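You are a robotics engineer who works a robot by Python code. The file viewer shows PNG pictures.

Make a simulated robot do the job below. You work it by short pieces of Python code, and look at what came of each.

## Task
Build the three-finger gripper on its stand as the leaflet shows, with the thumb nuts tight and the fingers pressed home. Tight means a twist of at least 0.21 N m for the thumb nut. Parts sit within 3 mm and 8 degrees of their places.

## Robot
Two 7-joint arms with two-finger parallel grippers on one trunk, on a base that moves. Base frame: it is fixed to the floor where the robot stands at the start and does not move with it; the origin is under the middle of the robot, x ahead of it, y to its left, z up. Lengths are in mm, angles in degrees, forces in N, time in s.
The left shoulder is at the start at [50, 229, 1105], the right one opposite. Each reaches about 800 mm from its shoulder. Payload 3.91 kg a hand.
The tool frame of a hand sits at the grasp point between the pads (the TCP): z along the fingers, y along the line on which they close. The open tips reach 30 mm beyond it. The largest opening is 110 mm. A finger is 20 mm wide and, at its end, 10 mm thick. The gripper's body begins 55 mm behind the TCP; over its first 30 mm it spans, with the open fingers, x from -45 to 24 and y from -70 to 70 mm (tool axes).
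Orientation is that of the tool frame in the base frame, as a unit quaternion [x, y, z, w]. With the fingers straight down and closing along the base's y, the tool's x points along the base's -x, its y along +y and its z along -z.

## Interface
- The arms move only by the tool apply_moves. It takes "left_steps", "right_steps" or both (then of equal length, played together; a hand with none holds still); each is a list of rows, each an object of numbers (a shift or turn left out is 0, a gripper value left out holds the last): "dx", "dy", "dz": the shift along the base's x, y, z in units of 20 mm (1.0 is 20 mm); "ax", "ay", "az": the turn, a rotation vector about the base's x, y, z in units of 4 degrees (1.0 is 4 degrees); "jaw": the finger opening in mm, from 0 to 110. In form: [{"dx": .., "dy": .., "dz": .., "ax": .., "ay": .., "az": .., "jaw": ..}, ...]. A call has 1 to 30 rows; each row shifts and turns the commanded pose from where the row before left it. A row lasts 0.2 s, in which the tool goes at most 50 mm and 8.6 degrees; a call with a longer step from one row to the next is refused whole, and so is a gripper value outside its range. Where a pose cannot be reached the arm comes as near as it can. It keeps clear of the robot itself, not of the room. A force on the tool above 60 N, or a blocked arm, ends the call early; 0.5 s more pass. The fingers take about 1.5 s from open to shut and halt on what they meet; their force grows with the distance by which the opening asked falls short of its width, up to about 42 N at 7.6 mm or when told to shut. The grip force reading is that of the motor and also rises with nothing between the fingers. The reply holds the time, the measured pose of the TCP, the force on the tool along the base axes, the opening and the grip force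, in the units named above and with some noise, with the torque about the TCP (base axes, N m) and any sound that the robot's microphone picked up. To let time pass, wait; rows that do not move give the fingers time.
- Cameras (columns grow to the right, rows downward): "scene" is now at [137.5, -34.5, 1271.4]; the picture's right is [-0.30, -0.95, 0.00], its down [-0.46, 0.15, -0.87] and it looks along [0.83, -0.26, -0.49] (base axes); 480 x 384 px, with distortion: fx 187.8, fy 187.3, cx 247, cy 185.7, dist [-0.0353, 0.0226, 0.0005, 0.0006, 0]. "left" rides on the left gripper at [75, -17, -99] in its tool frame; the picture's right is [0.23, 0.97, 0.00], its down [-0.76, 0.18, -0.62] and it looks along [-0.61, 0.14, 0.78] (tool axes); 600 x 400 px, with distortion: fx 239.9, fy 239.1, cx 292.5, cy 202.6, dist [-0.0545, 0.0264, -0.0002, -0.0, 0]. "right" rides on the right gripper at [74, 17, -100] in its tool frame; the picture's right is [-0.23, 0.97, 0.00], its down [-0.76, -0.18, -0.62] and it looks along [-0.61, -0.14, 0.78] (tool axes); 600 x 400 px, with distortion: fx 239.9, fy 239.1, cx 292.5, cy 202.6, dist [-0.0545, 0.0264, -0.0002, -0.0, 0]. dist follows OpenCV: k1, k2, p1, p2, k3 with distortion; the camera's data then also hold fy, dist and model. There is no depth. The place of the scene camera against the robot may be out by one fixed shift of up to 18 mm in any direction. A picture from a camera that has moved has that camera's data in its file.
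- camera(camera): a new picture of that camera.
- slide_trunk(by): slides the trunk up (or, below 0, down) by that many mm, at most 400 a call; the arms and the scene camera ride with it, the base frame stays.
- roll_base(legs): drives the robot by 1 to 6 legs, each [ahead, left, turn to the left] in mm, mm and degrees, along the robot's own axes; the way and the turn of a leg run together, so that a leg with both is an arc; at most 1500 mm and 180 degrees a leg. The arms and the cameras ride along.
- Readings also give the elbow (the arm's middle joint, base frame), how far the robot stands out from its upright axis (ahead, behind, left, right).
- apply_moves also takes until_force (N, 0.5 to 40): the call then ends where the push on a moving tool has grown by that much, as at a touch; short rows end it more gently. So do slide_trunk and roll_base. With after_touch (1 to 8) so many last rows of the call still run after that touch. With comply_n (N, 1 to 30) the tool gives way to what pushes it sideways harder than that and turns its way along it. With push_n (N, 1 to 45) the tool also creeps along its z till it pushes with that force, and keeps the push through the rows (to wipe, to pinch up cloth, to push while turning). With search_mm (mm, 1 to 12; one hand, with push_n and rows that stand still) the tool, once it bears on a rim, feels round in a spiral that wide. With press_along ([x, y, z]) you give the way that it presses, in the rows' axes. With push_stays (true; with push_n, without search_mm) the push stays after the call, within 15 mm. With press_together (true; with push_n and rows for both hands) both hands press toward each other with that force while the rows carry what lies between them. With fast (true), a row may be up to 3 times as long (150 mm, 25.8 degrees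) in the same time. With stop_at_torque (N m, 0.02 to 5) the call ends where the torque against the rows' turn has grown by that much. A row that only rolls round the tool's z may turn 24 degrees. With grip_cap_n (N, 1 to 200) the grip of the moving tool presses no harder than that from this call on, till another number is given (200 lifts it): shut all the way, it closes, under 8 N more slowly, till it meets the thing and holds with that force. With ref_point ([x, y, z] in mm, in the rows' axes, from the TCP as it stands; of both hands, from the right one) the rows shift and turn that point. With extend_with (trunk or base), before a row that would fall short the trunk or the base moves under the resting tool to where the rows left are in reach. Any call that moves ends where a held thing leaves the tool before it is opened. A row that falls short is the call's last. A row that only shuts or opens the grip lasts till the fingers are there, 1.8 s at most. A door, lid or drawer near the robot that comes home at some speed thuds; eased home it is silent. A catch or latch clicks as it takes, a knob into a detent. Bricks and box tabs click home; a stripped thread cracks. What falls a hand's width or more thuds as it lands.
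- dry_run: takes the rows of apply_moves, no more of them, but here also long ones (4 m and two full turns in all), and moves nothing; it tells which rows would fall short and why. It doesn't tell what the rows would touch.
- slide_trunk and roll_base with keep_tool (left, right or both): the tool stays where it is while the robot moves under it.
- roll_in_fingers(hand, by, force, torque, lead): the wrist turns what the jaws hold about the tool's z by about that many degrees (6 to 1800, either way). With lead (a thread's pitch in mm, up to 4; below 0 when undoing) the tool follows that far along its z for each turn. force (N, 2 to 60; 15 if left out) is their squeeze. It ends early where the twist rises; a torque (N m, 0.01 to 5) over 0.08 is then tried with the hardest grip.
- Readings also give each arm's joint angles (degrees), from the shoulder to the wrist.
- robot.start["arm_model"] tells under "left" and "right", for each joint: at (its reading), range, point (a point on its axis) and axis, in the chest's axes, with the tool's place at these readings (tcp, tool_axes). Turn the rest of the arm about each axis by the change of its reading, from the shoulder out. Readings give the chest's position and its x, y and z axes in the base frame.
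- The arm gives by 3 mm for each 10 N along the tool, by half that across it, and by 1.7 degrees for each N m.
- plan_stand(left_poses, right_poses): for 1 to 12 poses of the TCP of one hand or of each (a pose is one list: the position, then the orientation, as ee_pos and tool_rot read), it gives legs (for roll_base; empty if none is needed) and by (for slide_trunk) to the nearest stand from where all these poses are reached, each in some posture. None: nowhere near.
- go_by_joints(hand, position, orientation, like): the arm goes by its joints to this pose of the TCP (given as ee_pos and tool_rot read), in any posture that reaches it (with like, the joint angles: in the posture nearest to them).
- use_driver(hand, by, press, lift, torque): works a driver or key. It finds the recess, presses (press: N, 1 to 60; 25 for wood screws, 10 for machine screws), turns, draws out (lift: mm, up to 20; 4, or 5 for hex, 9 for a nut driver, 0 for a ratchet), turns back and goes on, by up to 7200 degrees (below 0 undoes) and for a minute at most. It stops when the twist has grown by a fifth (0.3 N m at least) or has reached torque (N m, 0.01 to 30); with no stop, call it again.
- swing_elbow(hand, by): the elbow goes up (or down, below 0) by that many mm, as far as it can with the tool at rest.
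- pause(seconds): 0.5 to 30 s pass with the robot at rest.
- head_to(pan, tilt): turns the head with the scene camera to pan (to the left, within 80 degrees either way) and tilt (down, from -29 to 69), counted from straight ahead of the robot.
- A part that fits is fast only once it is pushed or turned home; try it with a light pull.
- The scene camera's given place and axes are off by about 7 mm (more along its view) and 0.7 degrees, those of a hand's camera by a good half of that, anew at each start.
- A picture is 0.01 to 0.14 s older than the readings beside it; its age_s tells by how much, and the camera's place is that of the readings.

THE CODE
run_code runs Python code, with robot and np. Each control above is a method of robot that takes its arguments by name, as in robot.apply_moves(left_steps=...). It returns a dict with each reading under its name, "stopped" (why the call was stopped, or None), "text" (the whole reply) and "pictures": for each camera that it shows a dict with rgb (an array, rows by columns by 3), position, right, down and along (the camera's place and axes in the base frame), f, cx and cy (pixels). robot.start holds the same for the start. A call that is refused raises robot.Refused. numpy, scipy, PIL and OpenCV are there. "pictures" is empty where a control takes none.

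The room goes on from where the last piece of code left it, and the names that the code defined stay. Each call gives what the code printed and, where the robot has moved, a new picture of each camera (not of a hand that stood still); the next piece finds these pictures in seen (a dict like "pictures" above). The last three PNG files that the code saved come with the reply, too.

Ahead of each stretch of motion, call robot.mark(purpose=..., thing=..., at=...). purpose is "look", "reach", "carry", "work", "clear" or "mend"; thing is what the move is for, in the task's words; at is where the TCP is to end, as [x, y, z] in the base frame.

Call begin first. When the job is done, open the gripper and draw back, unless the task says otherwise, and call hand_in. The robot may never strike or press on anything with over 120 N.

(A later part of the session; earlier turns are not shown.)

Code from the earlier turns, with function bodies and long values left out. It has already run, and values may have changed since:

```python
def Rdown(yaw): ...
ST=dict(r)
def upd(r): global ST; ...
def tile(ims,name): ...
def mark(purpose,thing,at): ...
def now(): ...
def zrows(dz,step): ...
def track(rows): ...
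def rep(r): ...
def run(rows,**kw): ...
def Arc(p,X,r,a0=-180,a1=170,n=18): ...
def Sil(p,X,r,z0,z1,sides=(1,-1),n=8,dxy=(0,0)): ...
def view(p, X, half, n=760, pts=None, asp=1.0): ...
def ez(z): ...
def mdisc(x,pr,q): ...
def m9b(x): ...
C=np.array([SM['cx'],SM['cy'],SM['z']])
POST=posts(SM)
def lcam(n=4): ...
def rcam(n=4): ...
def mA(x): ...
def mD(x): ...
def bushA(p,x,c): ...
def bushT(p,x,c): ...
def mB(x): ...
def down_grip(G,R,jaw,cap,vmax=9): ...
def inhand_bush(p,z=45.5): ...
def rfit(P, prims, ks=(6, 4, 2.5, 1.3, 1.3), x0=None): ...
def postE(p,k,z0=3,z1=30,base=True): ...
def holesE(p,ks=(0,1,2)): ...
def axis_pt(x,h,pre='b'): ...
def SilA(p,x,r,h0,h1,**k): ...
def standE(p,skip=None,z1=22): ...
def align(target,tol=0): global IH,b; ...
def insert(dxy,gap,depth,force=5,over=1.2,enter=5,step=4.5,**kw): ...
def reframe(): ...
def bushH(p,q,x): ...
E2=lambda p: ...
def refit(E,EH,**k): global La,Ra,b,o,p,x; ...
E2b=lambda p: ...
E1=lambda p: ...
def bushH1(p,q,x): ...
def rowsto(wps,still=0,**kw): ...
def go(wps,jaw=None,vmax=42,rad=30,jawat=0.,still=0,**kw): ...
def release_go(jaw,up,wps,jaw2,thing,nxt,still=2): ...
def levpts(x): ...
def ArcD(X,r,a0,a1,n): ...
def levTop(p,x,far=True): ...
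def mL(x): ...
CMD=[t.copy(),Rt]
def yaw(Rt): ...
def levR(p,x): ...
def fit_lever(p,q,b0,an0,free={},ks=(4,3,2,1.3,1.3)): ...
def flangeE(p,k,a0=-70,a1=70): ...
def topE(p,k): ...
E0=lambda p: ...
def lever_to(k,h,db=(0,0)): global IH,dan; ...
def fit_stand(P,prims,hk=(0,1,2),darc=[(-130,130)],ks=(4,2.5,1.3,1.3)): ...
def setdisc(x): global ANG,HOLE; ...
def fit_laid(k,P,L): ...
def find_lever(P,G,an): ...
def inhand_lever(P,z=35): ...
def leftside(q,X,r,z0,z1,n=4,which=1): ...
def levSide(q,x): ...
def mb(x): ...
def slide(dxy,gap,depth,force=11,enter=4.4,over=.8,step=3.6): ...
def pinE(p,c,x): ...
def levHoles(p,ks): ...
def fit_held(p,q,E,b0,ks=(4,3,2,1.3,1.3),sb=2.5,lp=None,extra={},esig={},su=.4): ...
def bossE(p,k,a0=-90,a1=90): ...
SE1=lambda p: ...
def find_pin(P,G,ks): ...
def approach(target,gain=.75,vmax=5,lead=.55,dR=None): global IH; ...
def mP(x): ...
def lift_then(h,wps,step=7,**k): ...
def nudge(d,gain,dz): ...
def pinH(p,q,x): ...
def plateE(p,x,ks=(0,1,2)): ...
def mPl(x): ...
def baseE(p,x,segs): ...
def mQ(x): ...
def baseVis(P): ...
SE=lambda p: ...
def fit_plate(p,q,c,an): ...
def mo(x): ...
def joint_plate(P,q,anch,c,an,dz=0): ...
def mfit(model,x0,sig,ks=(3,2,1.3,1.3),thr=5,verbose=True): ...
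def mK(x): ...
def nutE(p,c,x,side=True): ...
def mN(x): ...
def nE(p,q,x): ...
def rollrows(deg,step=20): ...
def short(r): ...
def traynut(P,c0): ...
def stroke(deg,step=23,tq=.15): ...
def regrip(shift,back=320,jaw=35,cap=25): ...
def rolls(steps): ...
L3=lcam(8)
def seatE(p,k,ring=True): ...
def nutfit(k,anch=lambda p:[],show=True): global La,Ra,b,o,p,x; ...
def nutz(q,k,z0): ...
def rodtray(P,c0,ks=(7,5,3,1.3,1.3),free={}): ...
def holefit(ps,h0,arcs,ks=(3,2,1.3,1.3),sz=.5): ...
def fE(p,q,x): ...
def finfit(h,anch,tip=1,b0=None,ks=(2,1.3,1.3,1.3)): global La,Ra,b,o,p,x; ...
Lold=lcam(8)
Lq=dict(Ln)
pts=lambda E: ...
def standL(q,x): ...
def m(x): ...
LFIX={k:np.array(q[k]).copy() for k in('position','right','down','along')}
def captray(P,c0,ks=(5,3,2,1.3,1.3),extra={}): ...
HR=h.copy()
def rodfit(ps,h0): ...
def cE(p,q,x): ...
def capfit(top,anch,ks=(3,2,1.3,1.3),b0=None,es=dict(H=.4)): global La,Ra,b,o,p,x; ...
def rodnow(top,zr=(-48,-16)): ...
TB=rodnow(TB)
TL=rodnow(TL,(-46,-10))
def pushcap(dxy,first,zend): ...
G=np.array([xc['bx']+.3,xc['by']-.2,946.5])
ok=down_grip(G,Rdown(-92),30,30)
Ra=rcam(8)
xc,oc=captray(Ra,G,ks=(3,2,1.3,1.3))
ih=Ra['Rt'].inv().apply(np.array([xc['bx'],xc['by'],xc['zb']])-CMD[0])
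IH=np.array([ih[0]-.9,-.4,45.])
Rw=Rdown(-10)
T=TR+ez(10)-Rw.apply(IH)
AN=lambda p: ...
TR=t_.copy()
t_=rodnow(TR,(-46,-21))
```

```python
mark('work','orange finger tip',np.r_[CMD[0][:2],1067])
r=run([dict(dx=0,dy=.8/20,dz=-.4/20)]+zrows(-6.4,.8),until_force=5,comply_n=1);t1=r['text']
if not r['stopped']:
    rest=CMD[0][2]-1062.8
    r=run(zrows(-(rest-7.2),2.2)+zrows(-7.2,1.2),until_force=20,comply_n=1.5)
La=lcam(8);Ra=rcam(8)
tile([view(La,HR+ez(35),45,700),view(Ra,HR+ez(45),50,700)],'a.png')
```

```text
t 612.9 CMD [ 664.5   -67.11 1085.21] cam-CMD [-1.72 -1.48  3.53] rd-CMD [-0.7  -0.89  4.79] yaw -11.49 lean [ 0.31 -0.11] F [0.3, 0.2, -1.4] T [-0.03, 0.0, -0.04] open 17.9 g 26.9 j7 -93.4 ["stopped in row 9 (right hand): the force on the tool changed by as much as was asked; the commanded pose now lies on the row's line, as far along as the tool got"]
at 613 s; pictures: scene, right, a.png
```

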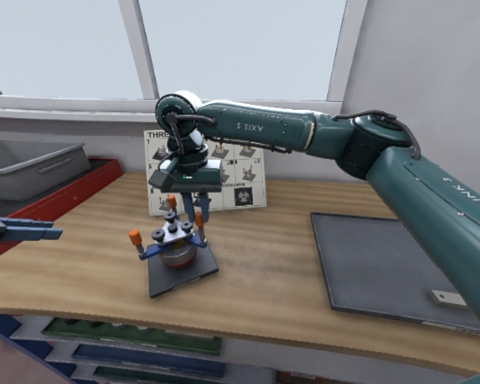

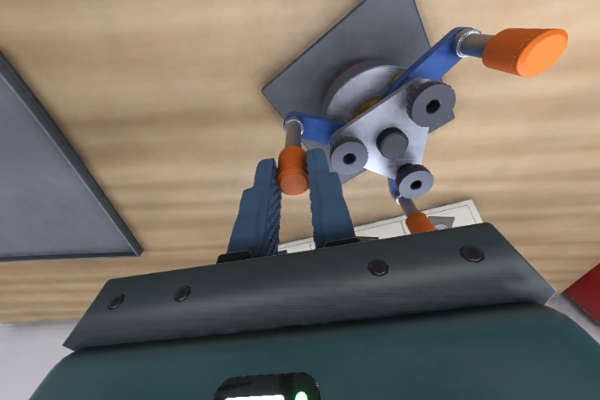

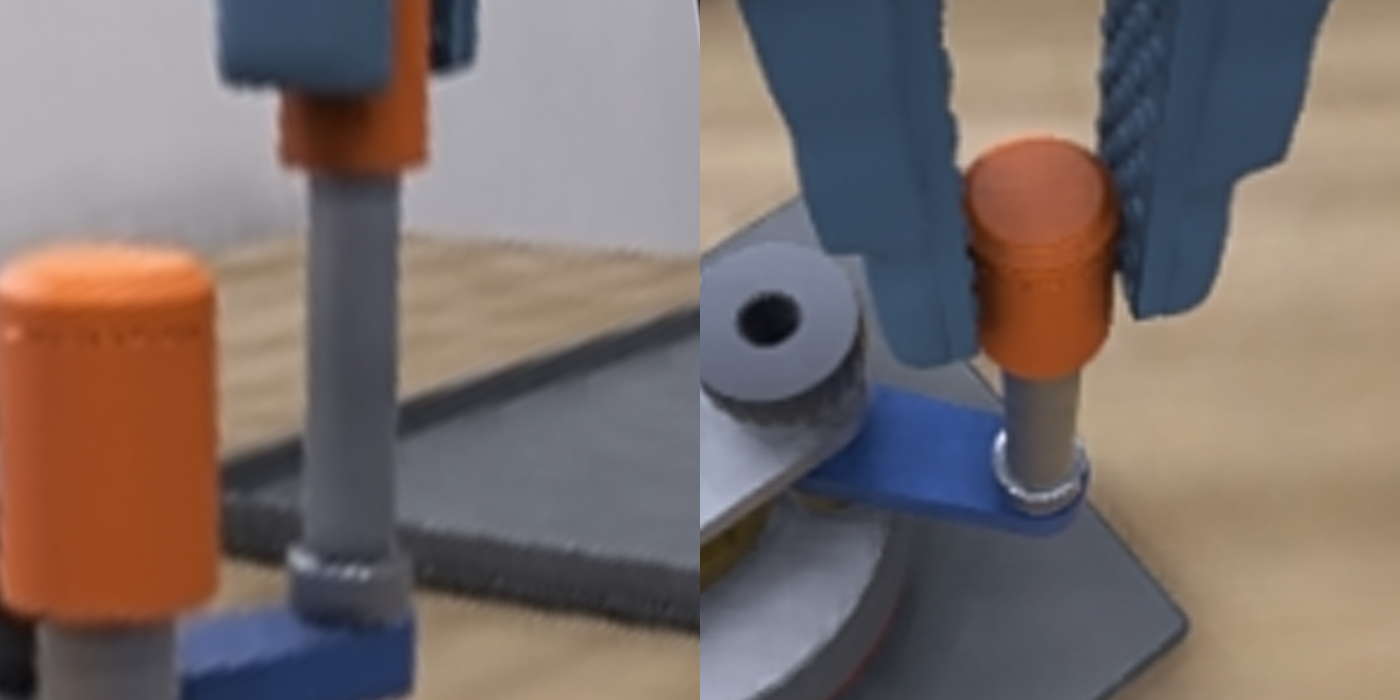

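```python
CMD[0][2]=now()[0][2]-.3
capfit(TR,AN);t_=rodnow(TR,(-46,-24))
```

```text
fit n 59/61 med 0.20 p80 0.42 rx=-0.03(0.32) ry=-1.42(0.32) rz=-0.55(0.31)
fit n 45/48 med 0.18 p80 0.46 bx=663.84(0.13) by=-69.37(0.17) bz=1045.01(0.19) ux=-0.03(0.42) uy=0.40(0.37) H=29.12(0.29)
in tool [ 0.87 -0.67 43.03] tcp-CMD [ 0.08 -1.68 -0.39]
cap - rod top [-0.06 -0.13 -2.89]
fit n 36/36 med 0.19 p80 0.40 bx=663.68(0.14) by=-68.95(0.20) ux=-0.11(0.23) uy=-0.09(0.24)
rod [ 663.68  -68.95 1047.9 ] cap-rod [ 0.15 -0.42 -2.89]
at 613 s; pictures: a.png
```

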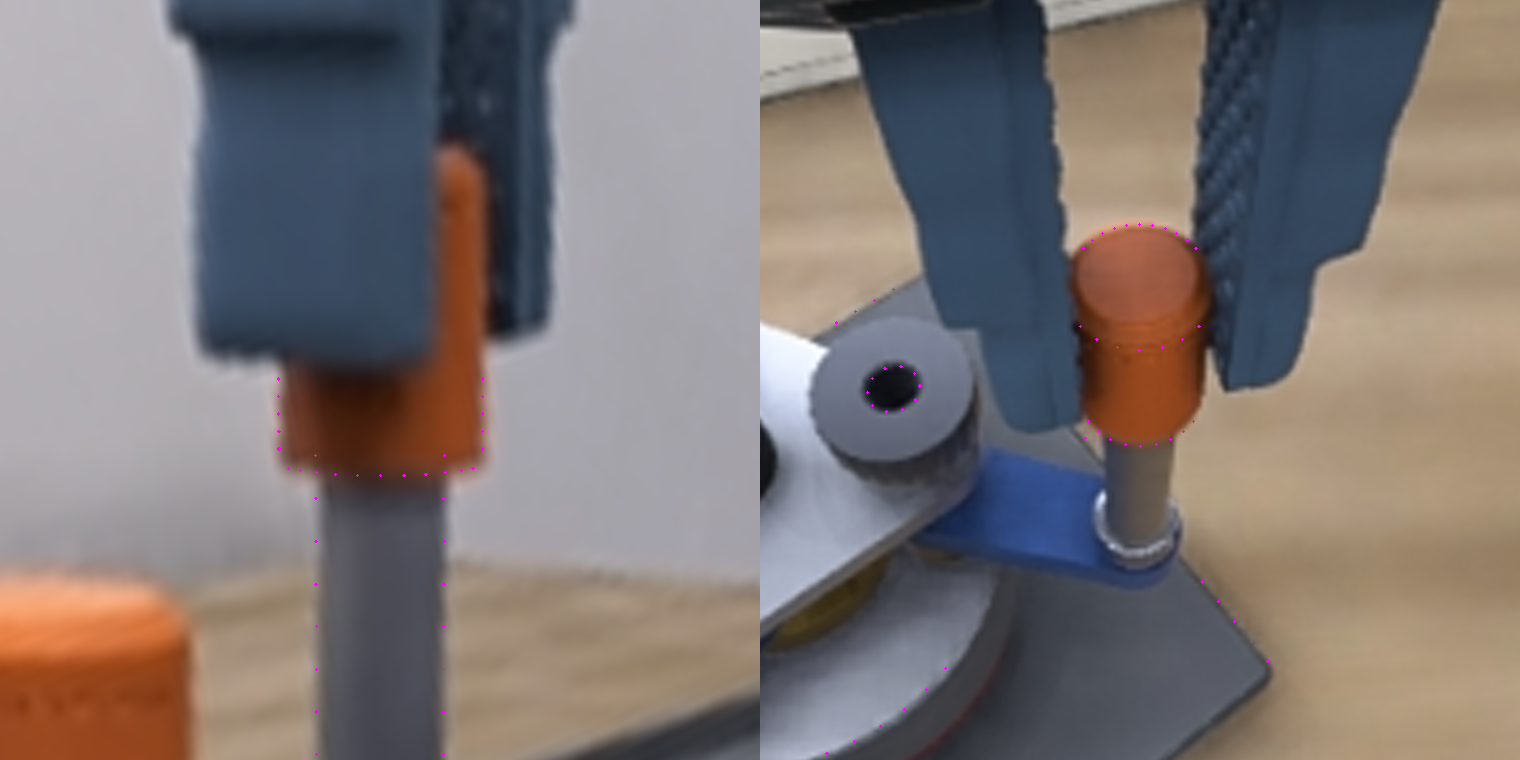

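```python
r=run([dict(dx=-.1/20,dy=.3/20,dz=-.4/20)]+zrows(-6.4,.8),until_force=8,comply_n=1);t1=r['text']
if not r['stopped']:
    rest=CMD[0][2]-1063.2
    r=run(zrows(-(rest-7.2),2.2)+zrows(-7.2,1.2),until_force=20,comply_n=1.5)
La=lcam(8);Ra=rcam(8)
tile([view(La,HR+ez(35),45,700),view(Ra,HR+ez(45),50,700)],'a.png')
```

```text
t 615.0 CMD [ 664.4   -66.81 1081.64] cam-CMD [ 0.01 -0.81  1.98] rd-CMD [-0.9  -0.89  1.76] yaw -11.40 lean [ 0.42 -0.02] F [0.3, 0.4, -0.9] T [0.01, 0.01, 0.01] open 17.9 g 26.8 j7 -93.2 
t 617.7 CMD [ 664.4   -66.81 1063.2 ] cam-CMD [-2.17 -1.1   4.83] rd-CMD [ 0.   -1.39  4.9 ] yaw -11.49 lean [0.46 0.05] F [-0.3, -0.8, 8.1] T [0.02, -0.04, -0.02] open 17.9 g 27.1 j7 -92.8
at 618 s; pictures: scene, right, a.png
```

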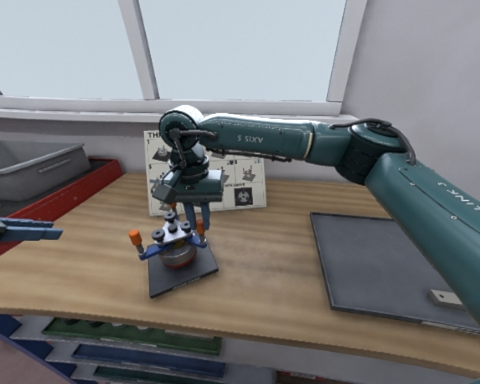

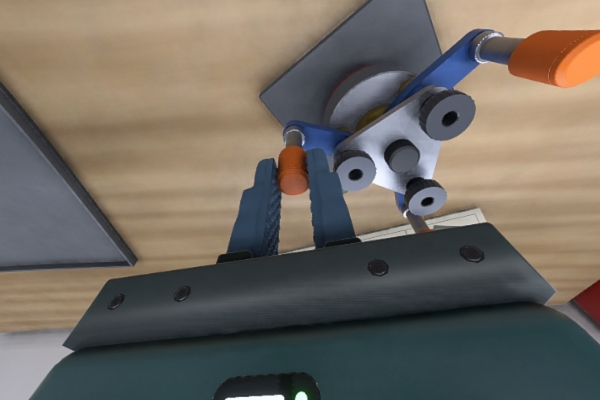

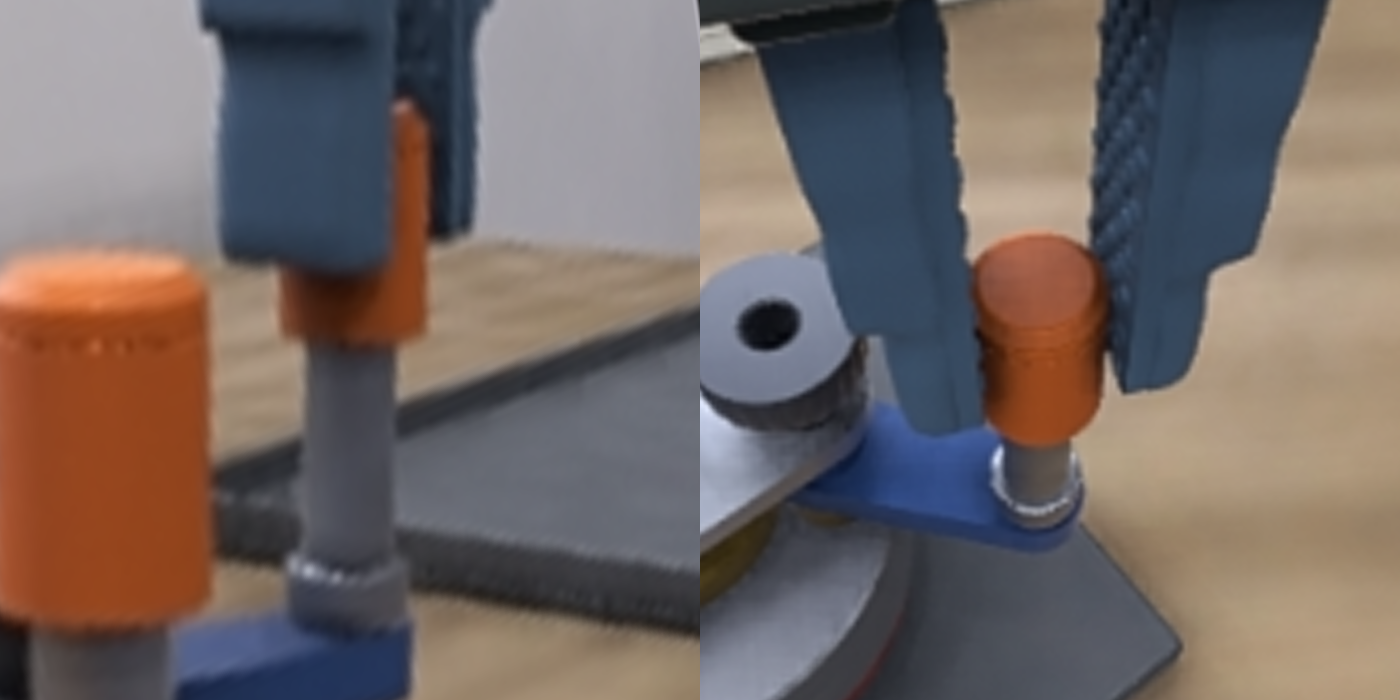

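```python
r=run(zrows(-2.4,1.2),until_force=20,comply_n=1.5)
capfit(TR,AN)
```

```text
t 618.2 CMD [ 664.4   -66.81 1060.8 ] cam-CMD [-2.16 -1.34  7.05] rd-CMD [ 0.   -1.59  7.1 ] yaw -11.46 lean [0.51 0.12] F [-2.2, -1.7, 12.3] T [0.02, 0.0, 0.01] open 17.9 g 26.5 j7 -92.9 
fit n 43/52 med 0.17 p80 0.53 rx=-0.35(0.34) ry=-2.16(0.31) rz=5.75(0.30)
fit n 47/48 med 0.19 p80 0.37 bx=664.05(0.11) by=-69.65(0.17) bz=1022.85(0.20) ux=0.01(0.40) uy=0.19(0.36) H=29.17(0.29)
in tool [ 0.29 -0.6  43.82] tcp-CMD [-0.26 -2.33  5.86]
cap - rod top [  0.16  -0.41 -25.05]
at 618 s; pictures: scene, a.png
```

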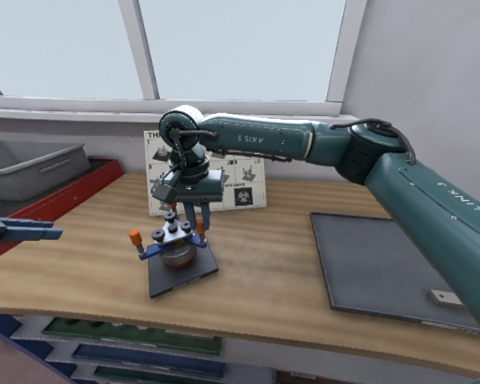

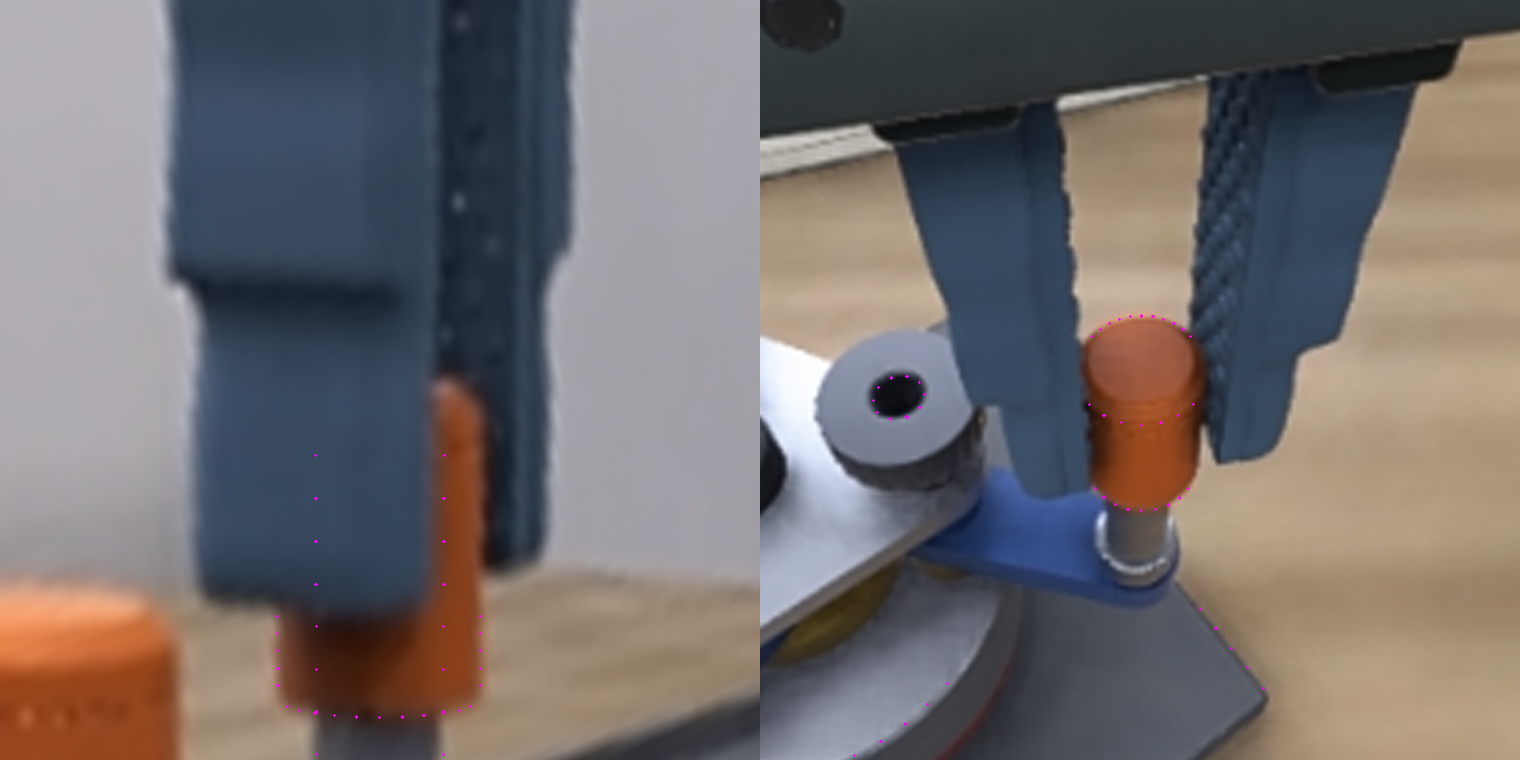

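```python
print(repr(ST.get('heard')))
mark('clear','orange finger tip',CMD[0]+ez(60));r=run([dict(jaw=34)])
La=lcam(8);Ra=rcam(8)
tile([view(La,HR+ez(35),45,700),view(Ra,HR+ez(45),50,700)],'a.png')
```

```text
'snap'
t 619.7 CMD [ 664.4   -66.81 1060.8 ] cam-CMD [-0.48 -3.    7.11] rd-CMD [-1.   -1.29  7.2 ] yaw -11.46 lean [ 0.44 -0.14] F [-0.04, 0.27, 0.1] T [0.01, 0.02, 0.03] open 33.9 g 0.0 j7 -92.9
at 620 s; pictures: scene, right, a.png
```

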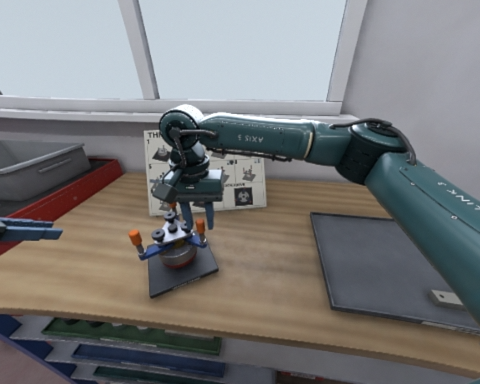

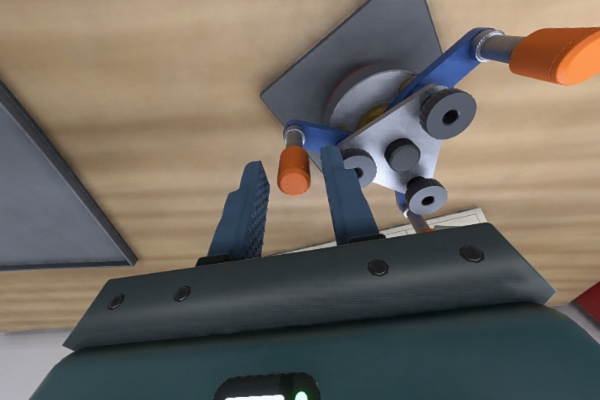

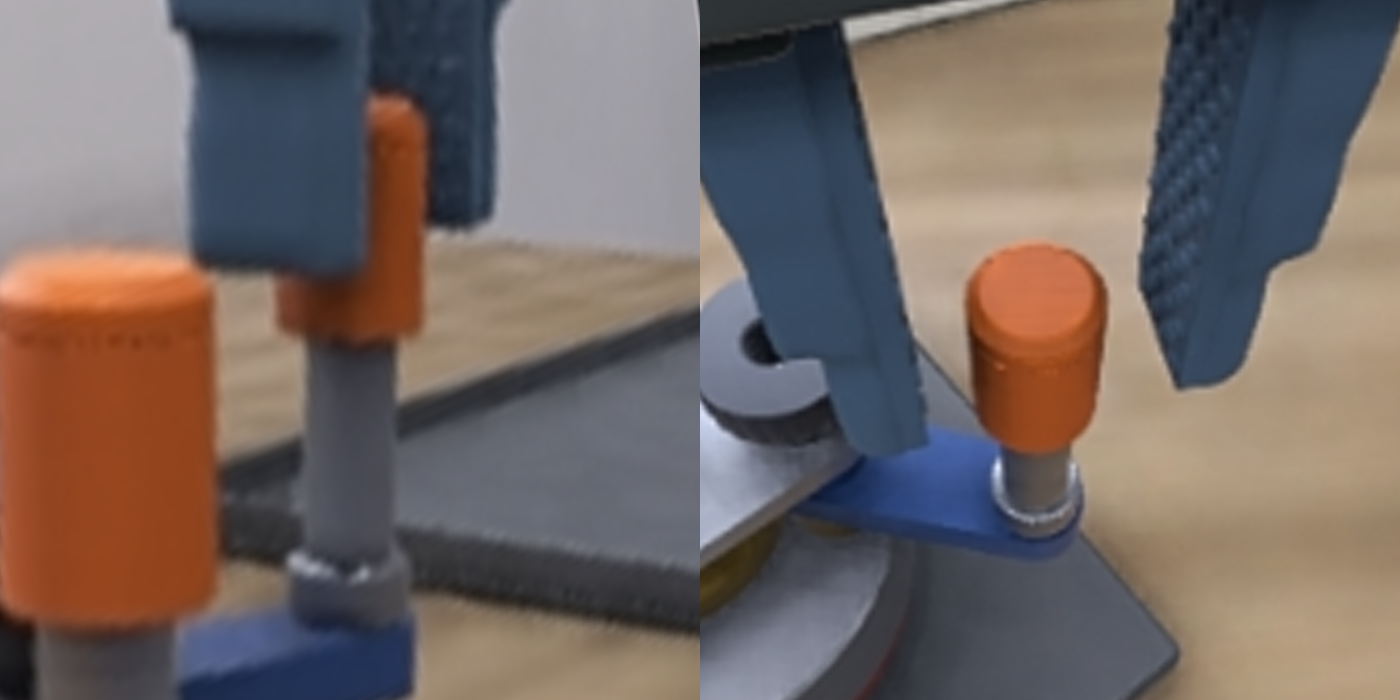

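```python
Lq2=dict(Lq);Lq2.update(LFIX)
A_=[view(Lq2,POST[0]+ez(1015),20,450),view(La,POST[0]+ez(1015),20,450),view(Lq2,POST[1]+ez(1015),20,450),view(La,POST[1]+ez(1015),20,450)];tile(A_,'a.png')
tile([view(L3,POST[2]+ez(1010),26,600),view(Lold,POST[2]+ez(1010),26,600),view(Ra,POST[2]+ez(1012),26,600)],'b.png')
for nm,P_ in(('L3',L3),('Lold',Lold)):
    for k in(0,2): print(nm,k,end=' ');nutz(P_,k,1004.6)
```

```text
L3 0 fit n 23/23 med 0.09 p80 0.16 z=1004.55(0.15) d=-0.04(0.10)
L3 2 fit n 18/23 med 0.13 p80 0.52 z=1004.92(0.15) d=0.00(0.11)
Lold 0 fit n 23/23 med 0.09 p80 0.15 z=1004.40(0.14) d=0.07(0.11)
Lold 2 fit n 14/23 med 0.27 p80 0.64 z=1004.37(0.48) d=-0.05(0.13)
at 620 s; pictures: a.png, b.png
```

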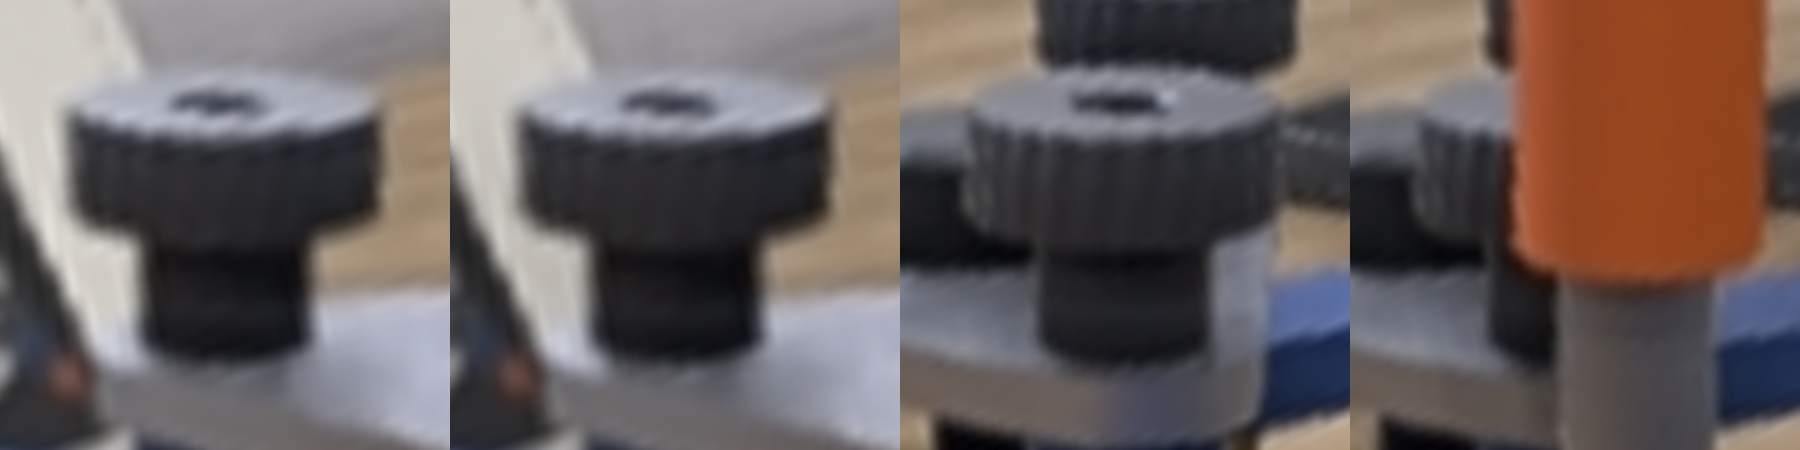

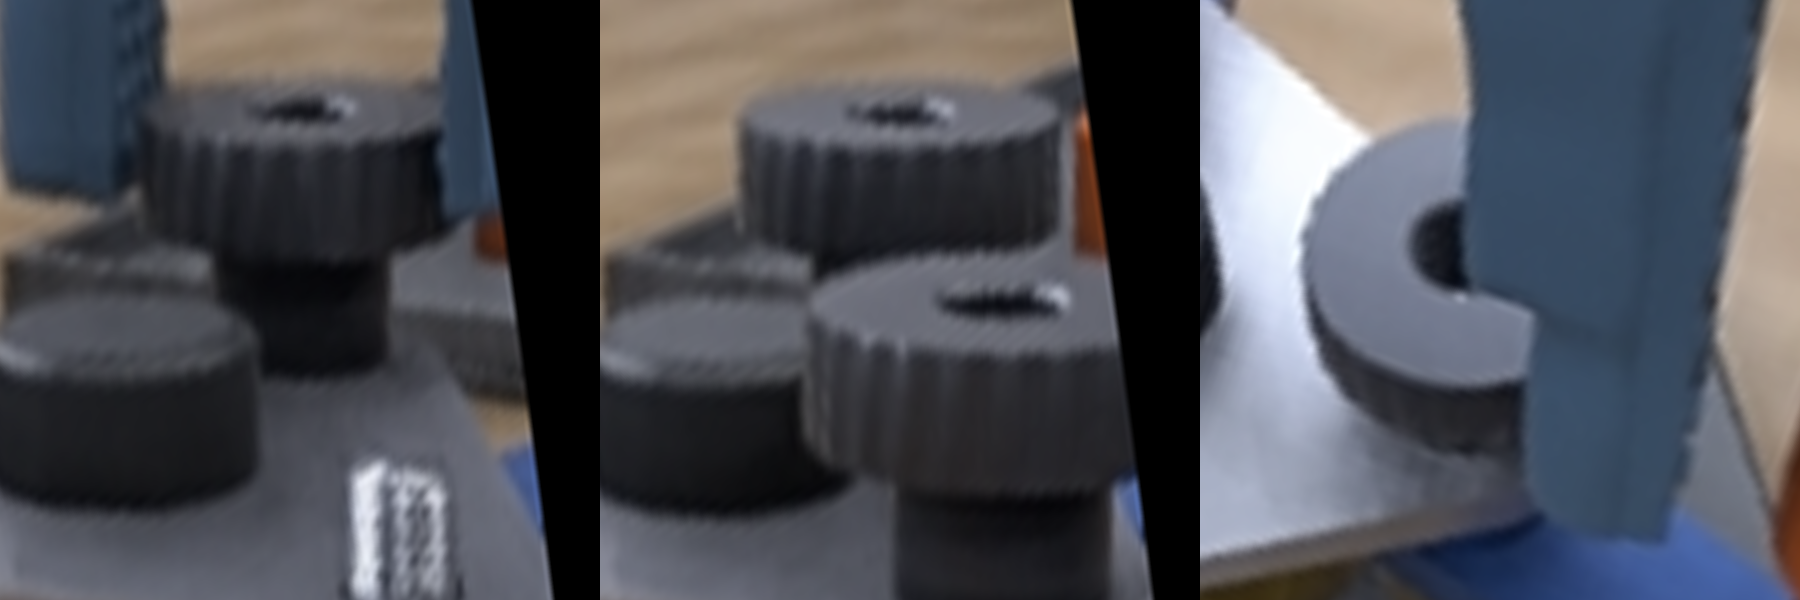

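```python
CMD[0]=CMD[0]+[-.2,-1.2,0];G=POST[2]+ez(1053.)
mark('reach','thumb nut',G)
rows=zrows(32,16);track(rows)
rows2=rowsto([(CMD[0]+ez(5),None),(G+ez(45),Rdown(24)),(G+ez(22),Rdown(26))],jaw=38,rad=12,vmax=36);track(rows2)
rows3=zrows(-22,7.4);track(rows3)
CMD[0]=CMD[0]*1;allr=rows+rows2+rows3
P0=CMD[0]-np.sum([[20*q.get(k,0) for k in('dx','dy','dz')] for q in allr],0)
print((P0+np.cumsum([[20*q.get(k,0) for k in('dx','dy','dz')] for q in allr],0)).round(1))
d=robot.dry_run(right_steps=allr)['text'];print(d);ENDC=[CMD[0].copy(),CMD[1]]
```

```text
[[ 664.2  -68.  1076.8]
 [ 664.2  -68.  1092.8]
 [ 665.2  -66.8 1097.8]
 [ 669.   -62.  1097.8]
 [ 674.1  -55.7 1097.9]
 [ 679.1  -49.4 1097.9]
 [ 684.1  -43.2 1098. ]
 [ 689.1  -37.  1097.1]
 [ 690.   -35.8 1081.2]
 [ 690.   -35.8 1075. ]
 [ 690.   -35.8 1067.7]
 [ 690.   -35.8 1060.3]
 [ 690.   -35.8 1053. ]]
every row is in reach
at 620 s; pictures: scene
```

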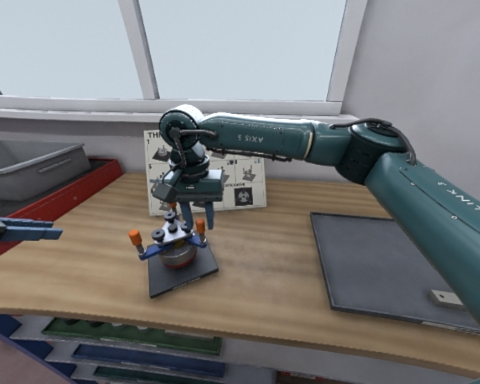

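```python
r=upd(robot.apply_moves(right_steps=rows+rows2));short(r) if r['stopped'] or 'heard' in r['text'] else None
assert not r['stopped']
r=upd(robot.apply_moves(right_steps=rows3,until_force=5));rep(r);assert not r['stopped']
r=run([dict(jaw=0)],grip_cap_n=200);j0=r['right_joint angles'][6];assert 25<r['right_opening']<28
mark('work','thumb nut',G)
r=run(rolls([2.5,2.5,2]),stop_at_torque=.5);print(r['stopped'],r['right_joint angles'][6]-j0,r['right_torque'])
```

```text
t 623.3 CMD [ 689.99  -35.83 1053.  ] cam-CMD [-0.34  0.85 -1.15] rd-CMD [ 0.41  0.03 -0.1 ] yaw 24.43 lean [0.31 0.17] F [0.2, -0.4, -0.4] T [0.01, 0.0, -0.03] open 37.9 g 0.0 j7 -132.8 
t 624.1 CMD [ 689.99  -35.83 1053.  ] cam-CMD [-0.7   1.55 -1.26] rd-CMD [-0.99  0.53  0.8 ] yaw 24.50 lean [0.29 0.23] F [-0.16, 0.82, -0.26] T [0.01, -0.03, 0.02] open 26.5 g 42.3 j7 -132.8 
t 625.3 CMD [ 689.99  -35.83 1053.  ] cam-CMD [-1.92  0.87 -0.54] rd-CMD [-0.99  0.53  0.8 ] yaw 18.55 lean [0.41 0.13] F [1.8, 4.3, 0.0] T [0.02, -0.04, 0.33] open 26.5 g 41.7 j7 -126.9 
None 5.900000000000006 [0.02, -0.04, 0.33]
at 625 s; pictures: scene, right
```

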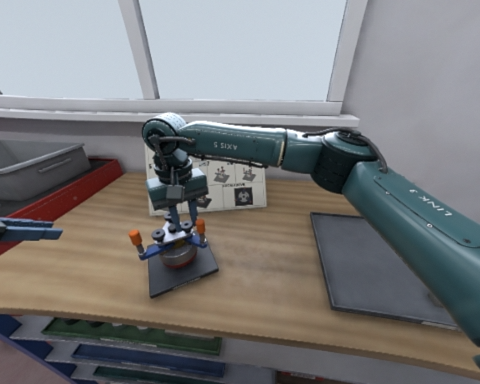

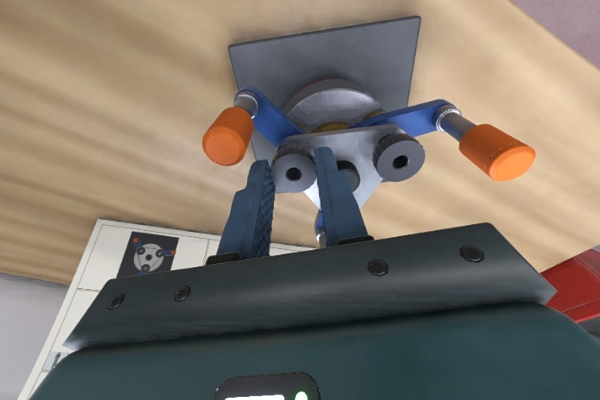

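```python
G=POST[0]+ez(1053.)+[.5,-.4,0];mark('reach','thumb nut',G)
r=run([dict(jaw=38)])
r=run(zrows(17,8.5)+(lambda:(track(zrows(17,8.5)),rowsto([(CMD[0]+ez(3),None),(G+ez(20),Rdown(14)),(G+ez(15),Rdown(14))],rad=8,vmax=22),track(zrows(-17,8.5)))[1])())
assert not r['stopped']
r=run(zrows(-15,7.5),until_force=5);assert not r['stopped']
r=run([dict(jaw=0)],grip_cap_n=200);j0=r['right_joint angles'][6];assert 25<r['right_opening']<28
mark('work','thumb nut',G)
r=run(rolls([2.5,2.5,2]),stop_at_torque=.5);print(r['stopped'],r['right_joint angles'][6]-j0,r['right_torque'])
```

```text
t 626.0 CMD [ 689.99  -35.83 1053.  ] cam-CMD [-0.83  0.75  0.95] rd-CMD [-0.39 -0.77  2.6 ] yaw 17.48 lean [0.33 0.12] F [0.55, 1.75, -0.76] T [0.03, 0.02, -0.02] open 38.2 g 0.0 j7 -125.7 
t 627.9 CMD [ 735.9     6.51 1068.  ] cam-CMD [-0.72 -0.22  0.21] rd-CMD [-0.6   1.69  1.2 ] yaw 12.56 lean [0.61 0.28] F [-0.4, 0.7, 0.6] T [-0.01, 0.04, 0.01] open 38.2 g 0.1 j7 -132.9 
t 628.9 CMD [ 735.9     6.51 1053.  ] cam-CMD [-1.5   0.47  0.3 ] rd-CMD [-1.2   0.29  0.9 ] yaw 12.45 lean [0.67 0.18] F [-0.9, -0.2, 1.0] T [-0.03, 0.0, -0.02] open 38.2 g 0.0 j7 -131.9 
t 629.7 CMD [ 735.9     6.51 1053.  ] cam-CMD [-2.38  0.87 -1.04] rd-CMD [-2.2   0.49 -0.9 ] yaw 12.56 lean [0.57 0.27] F [-0.12, 1.57, -0.09] T [0.0, 0.03, -0.06] open 26.7 g 41.6 j7 -132.0 
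t 630.7 CMD [ 735.9     6.51 1053.  ] cam-CMD [-2.22  1.18  0.05] rd-CMD [-2.2   0.69 -1.  ] yaw 5.93 lean [0.35 0.14] F [-1.5, 2.8, -0.1] T [0.03, 0.02, 0.13] open 26.3 g 42.0 j7 -125.6 
None 6.400000000000006 [0.03, 0.02, 0.13]
at 631 s; pictures: scene, right
```

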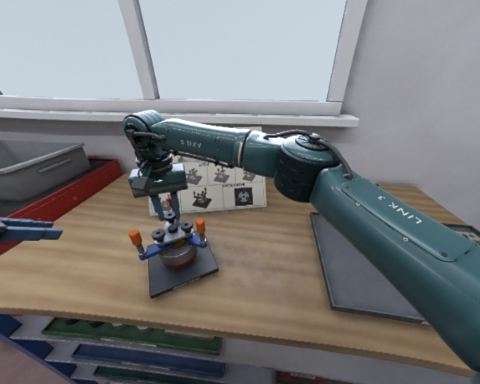

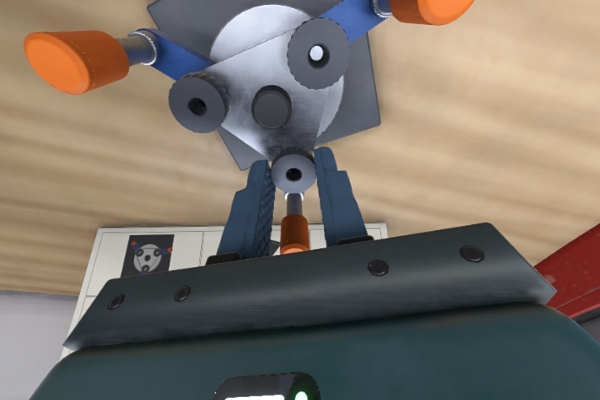

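```python
for i in range(4):
    r=run(rolls([3,3,2]),stop_at_torque=.4);print(r['stopped'],round(r['right_joint angles'][6]-j0,1),r['right_torque'][2])
    if r['stopped'] or r['right_torque'][2]>=.32: break
La=lcam(8);x,o=nutz(La,0,1004.4)
```

```text
t 632.1 CMD [ 735.9     6.51 1053.  ] cam-CMD [-3.24  1.08 -0.4 ] rd-CMD [-2.2   0.69 -0.9 ] yaw -1.05 lean [0.22 0.25] F [-0.7, 1.1, -0.5] T [0.0, 0.02, 0.08] open 26.3 g 41.9 j7 -118.7 ['stopped in row 3 (right hand): the torque grew by the amount asked; the commanded pose is now the measured one']
stopped in row 3 (right hand): the torque grew by the amount asked; the commanded pose is now the measured one 13.3 0.08
fit n 23/23 med 0.10 p80 0.10 z=1004.43(0.18) d=-0.06(0.15)
at 632 s; pictures: scene, right
```

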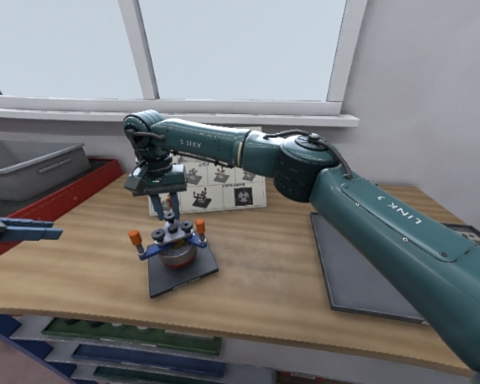

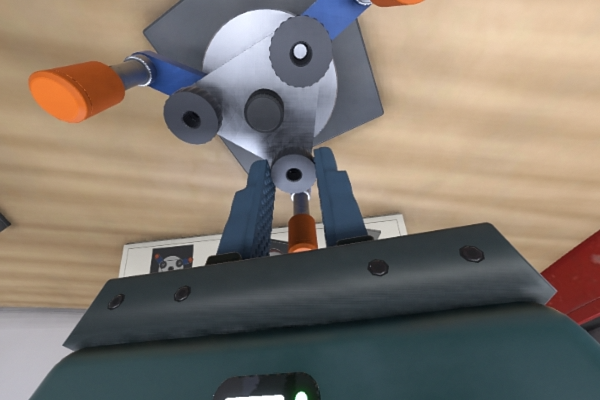

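```python
CMD[1]=now()[1];reframe();E_=np.array([570.,-170.,1170.])
mark('clear','three-finger gripper',E_)
r=run([dict(jaw=40)])
rows=zrows(48,16);track(rows);rows2=rowsto([(CMD[0]+ez(25),None),(E_,Rdown(12))],jaw=70,rad=25,still=1,jawat=.3);track(zrows(-48,16));rows=rows+rows2
d=robot.dry_run(right_steps=rows)['text'];assert 'every row' in d,d
run(rows)
La=lcam(8);Ra=rcam(8)
tile([view(La,C+[0,10,35],95,900),view(Ra,C+[0,0,30],115,900)],'a.png')
```

```text
t 632.6 CMD [ 733.68    6.55 1051.45] cam-CMD [-0.92  0.9   1.06] rd-CMD [0.12 0.55 0.65] yaw -1.06 lean [0.22 0.24] F [-0.29, 0.2, 0.07] T [-0.01, 0.04, 0.01] open 40.5 g 0.0 j7 -118.7 
t 635.5 CMD [ 570. -170. 1170.] cam-CMD [1.12 1.54 1.61] rd-CMD [1.5 1.5 2.2] yaw 11.74 lean [0.23 0.02] F [0.1, 0.0, -0.5] T [0.02, -0.01, 0.0] open 70.4 g 0.1 j7 -110.5
at 636 s; pictures: scene, right, a.png
```

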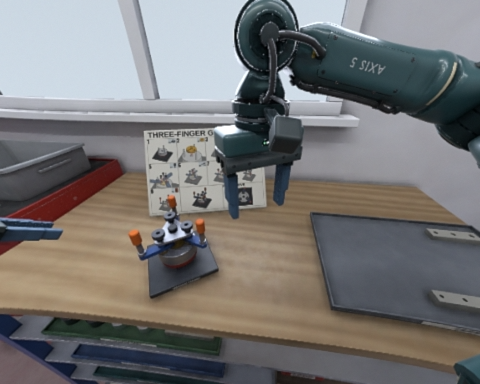

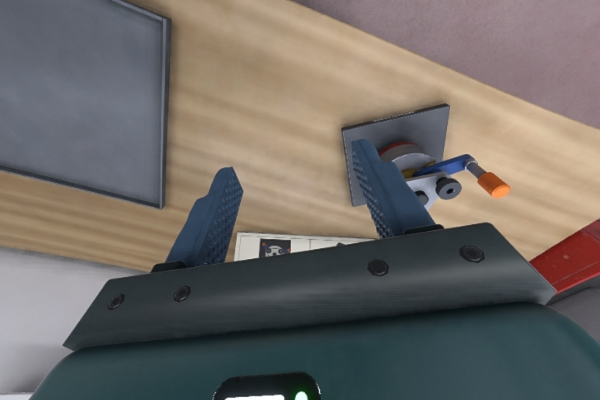

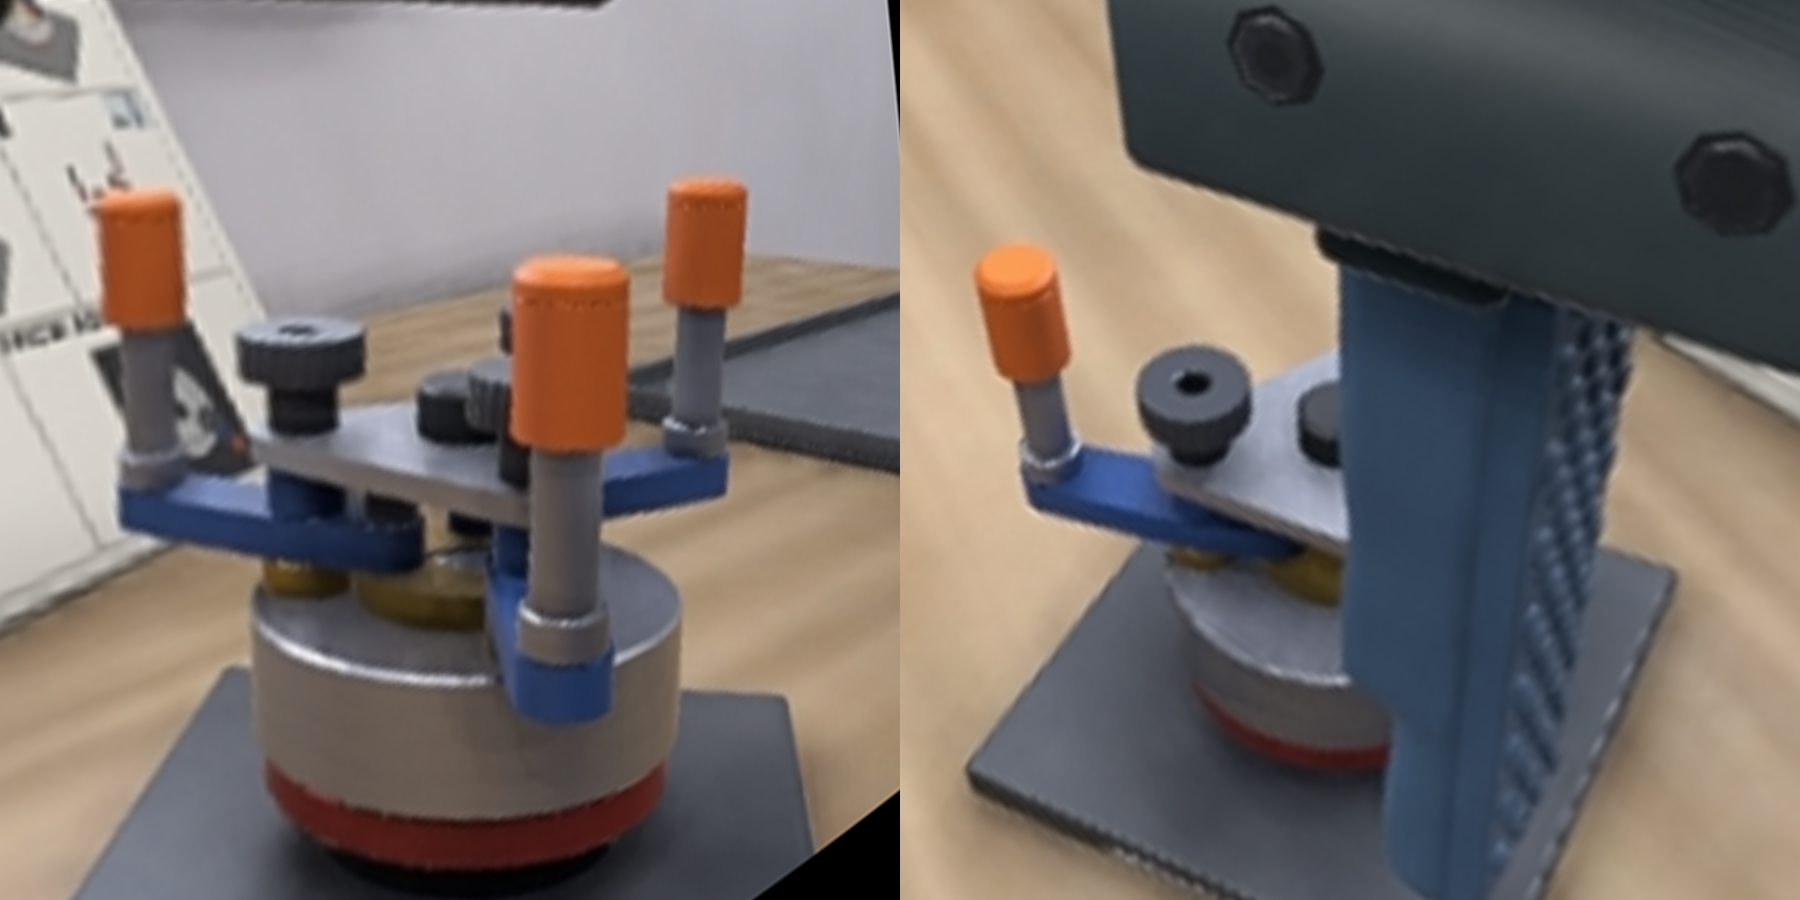

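```python
allp=[]
for nm,T_ in(('rear',TB),('left',TL),('right',TR)):
    v=T_[:2]-La['position'][:2];v/=np.linalg.norm(v);n_=np.array([-v[1],v[0],0])
    def m(x):
        c=np.r_[T_[:2],0]+x['d']*n_;c2=np.r_[T_[:2],0]+x['d2']*n_
        return [(La,[Sil(La,c,9.4,x['z']+3,x['z']+25,n=7),Arc(La,c+ez(x['z']+.2),9.3,-60,60,9),Sil(La,c2,5.92,998,1019,n=6)])]
    x,o=mfit(m,dict(z=1023.8,d=0,d2=0),dict(z=1.5,d=1,d2=1),ks=(2,1.3,1.3));allp.append(o[0][1])
view(La,C+[0,10,45],85,1000,pts=np.concatenate(allp),asp=.75).save('a.png')
print(ST['left_ee_pos'],ST['left_opening'],ST['right_ee_pos'],ST['right_opening'])
```

```text
fit n 32/35 med 0.11 p80 0.30 z=1024.23(0.22) d=-0.23(0.18) d2=-0.22(0.23)
fit n 34/35 med 0.10 p80 0.20 z=1024.36(0.14) d=-0.12(0.09) d2=0.17(0.10)
fit n 35/35 med 0.20 p80 0.35 z=1023.75(0.22) d=0.03(0.11) d2=0.19(0.15)
[686.0, 239.0, 1076.5] 29.9 [571.5, -168.5, 1172.2] 70.4
at 636 s; pictures: a.png
```

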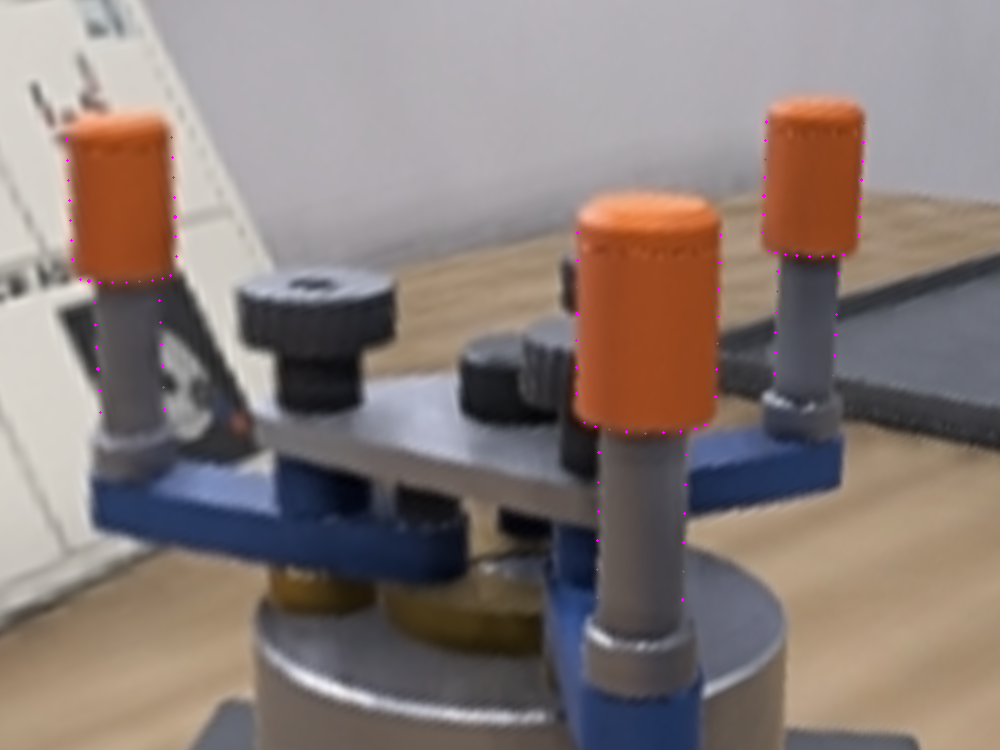

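Request:
hand_in()

```text
Handed in.
```

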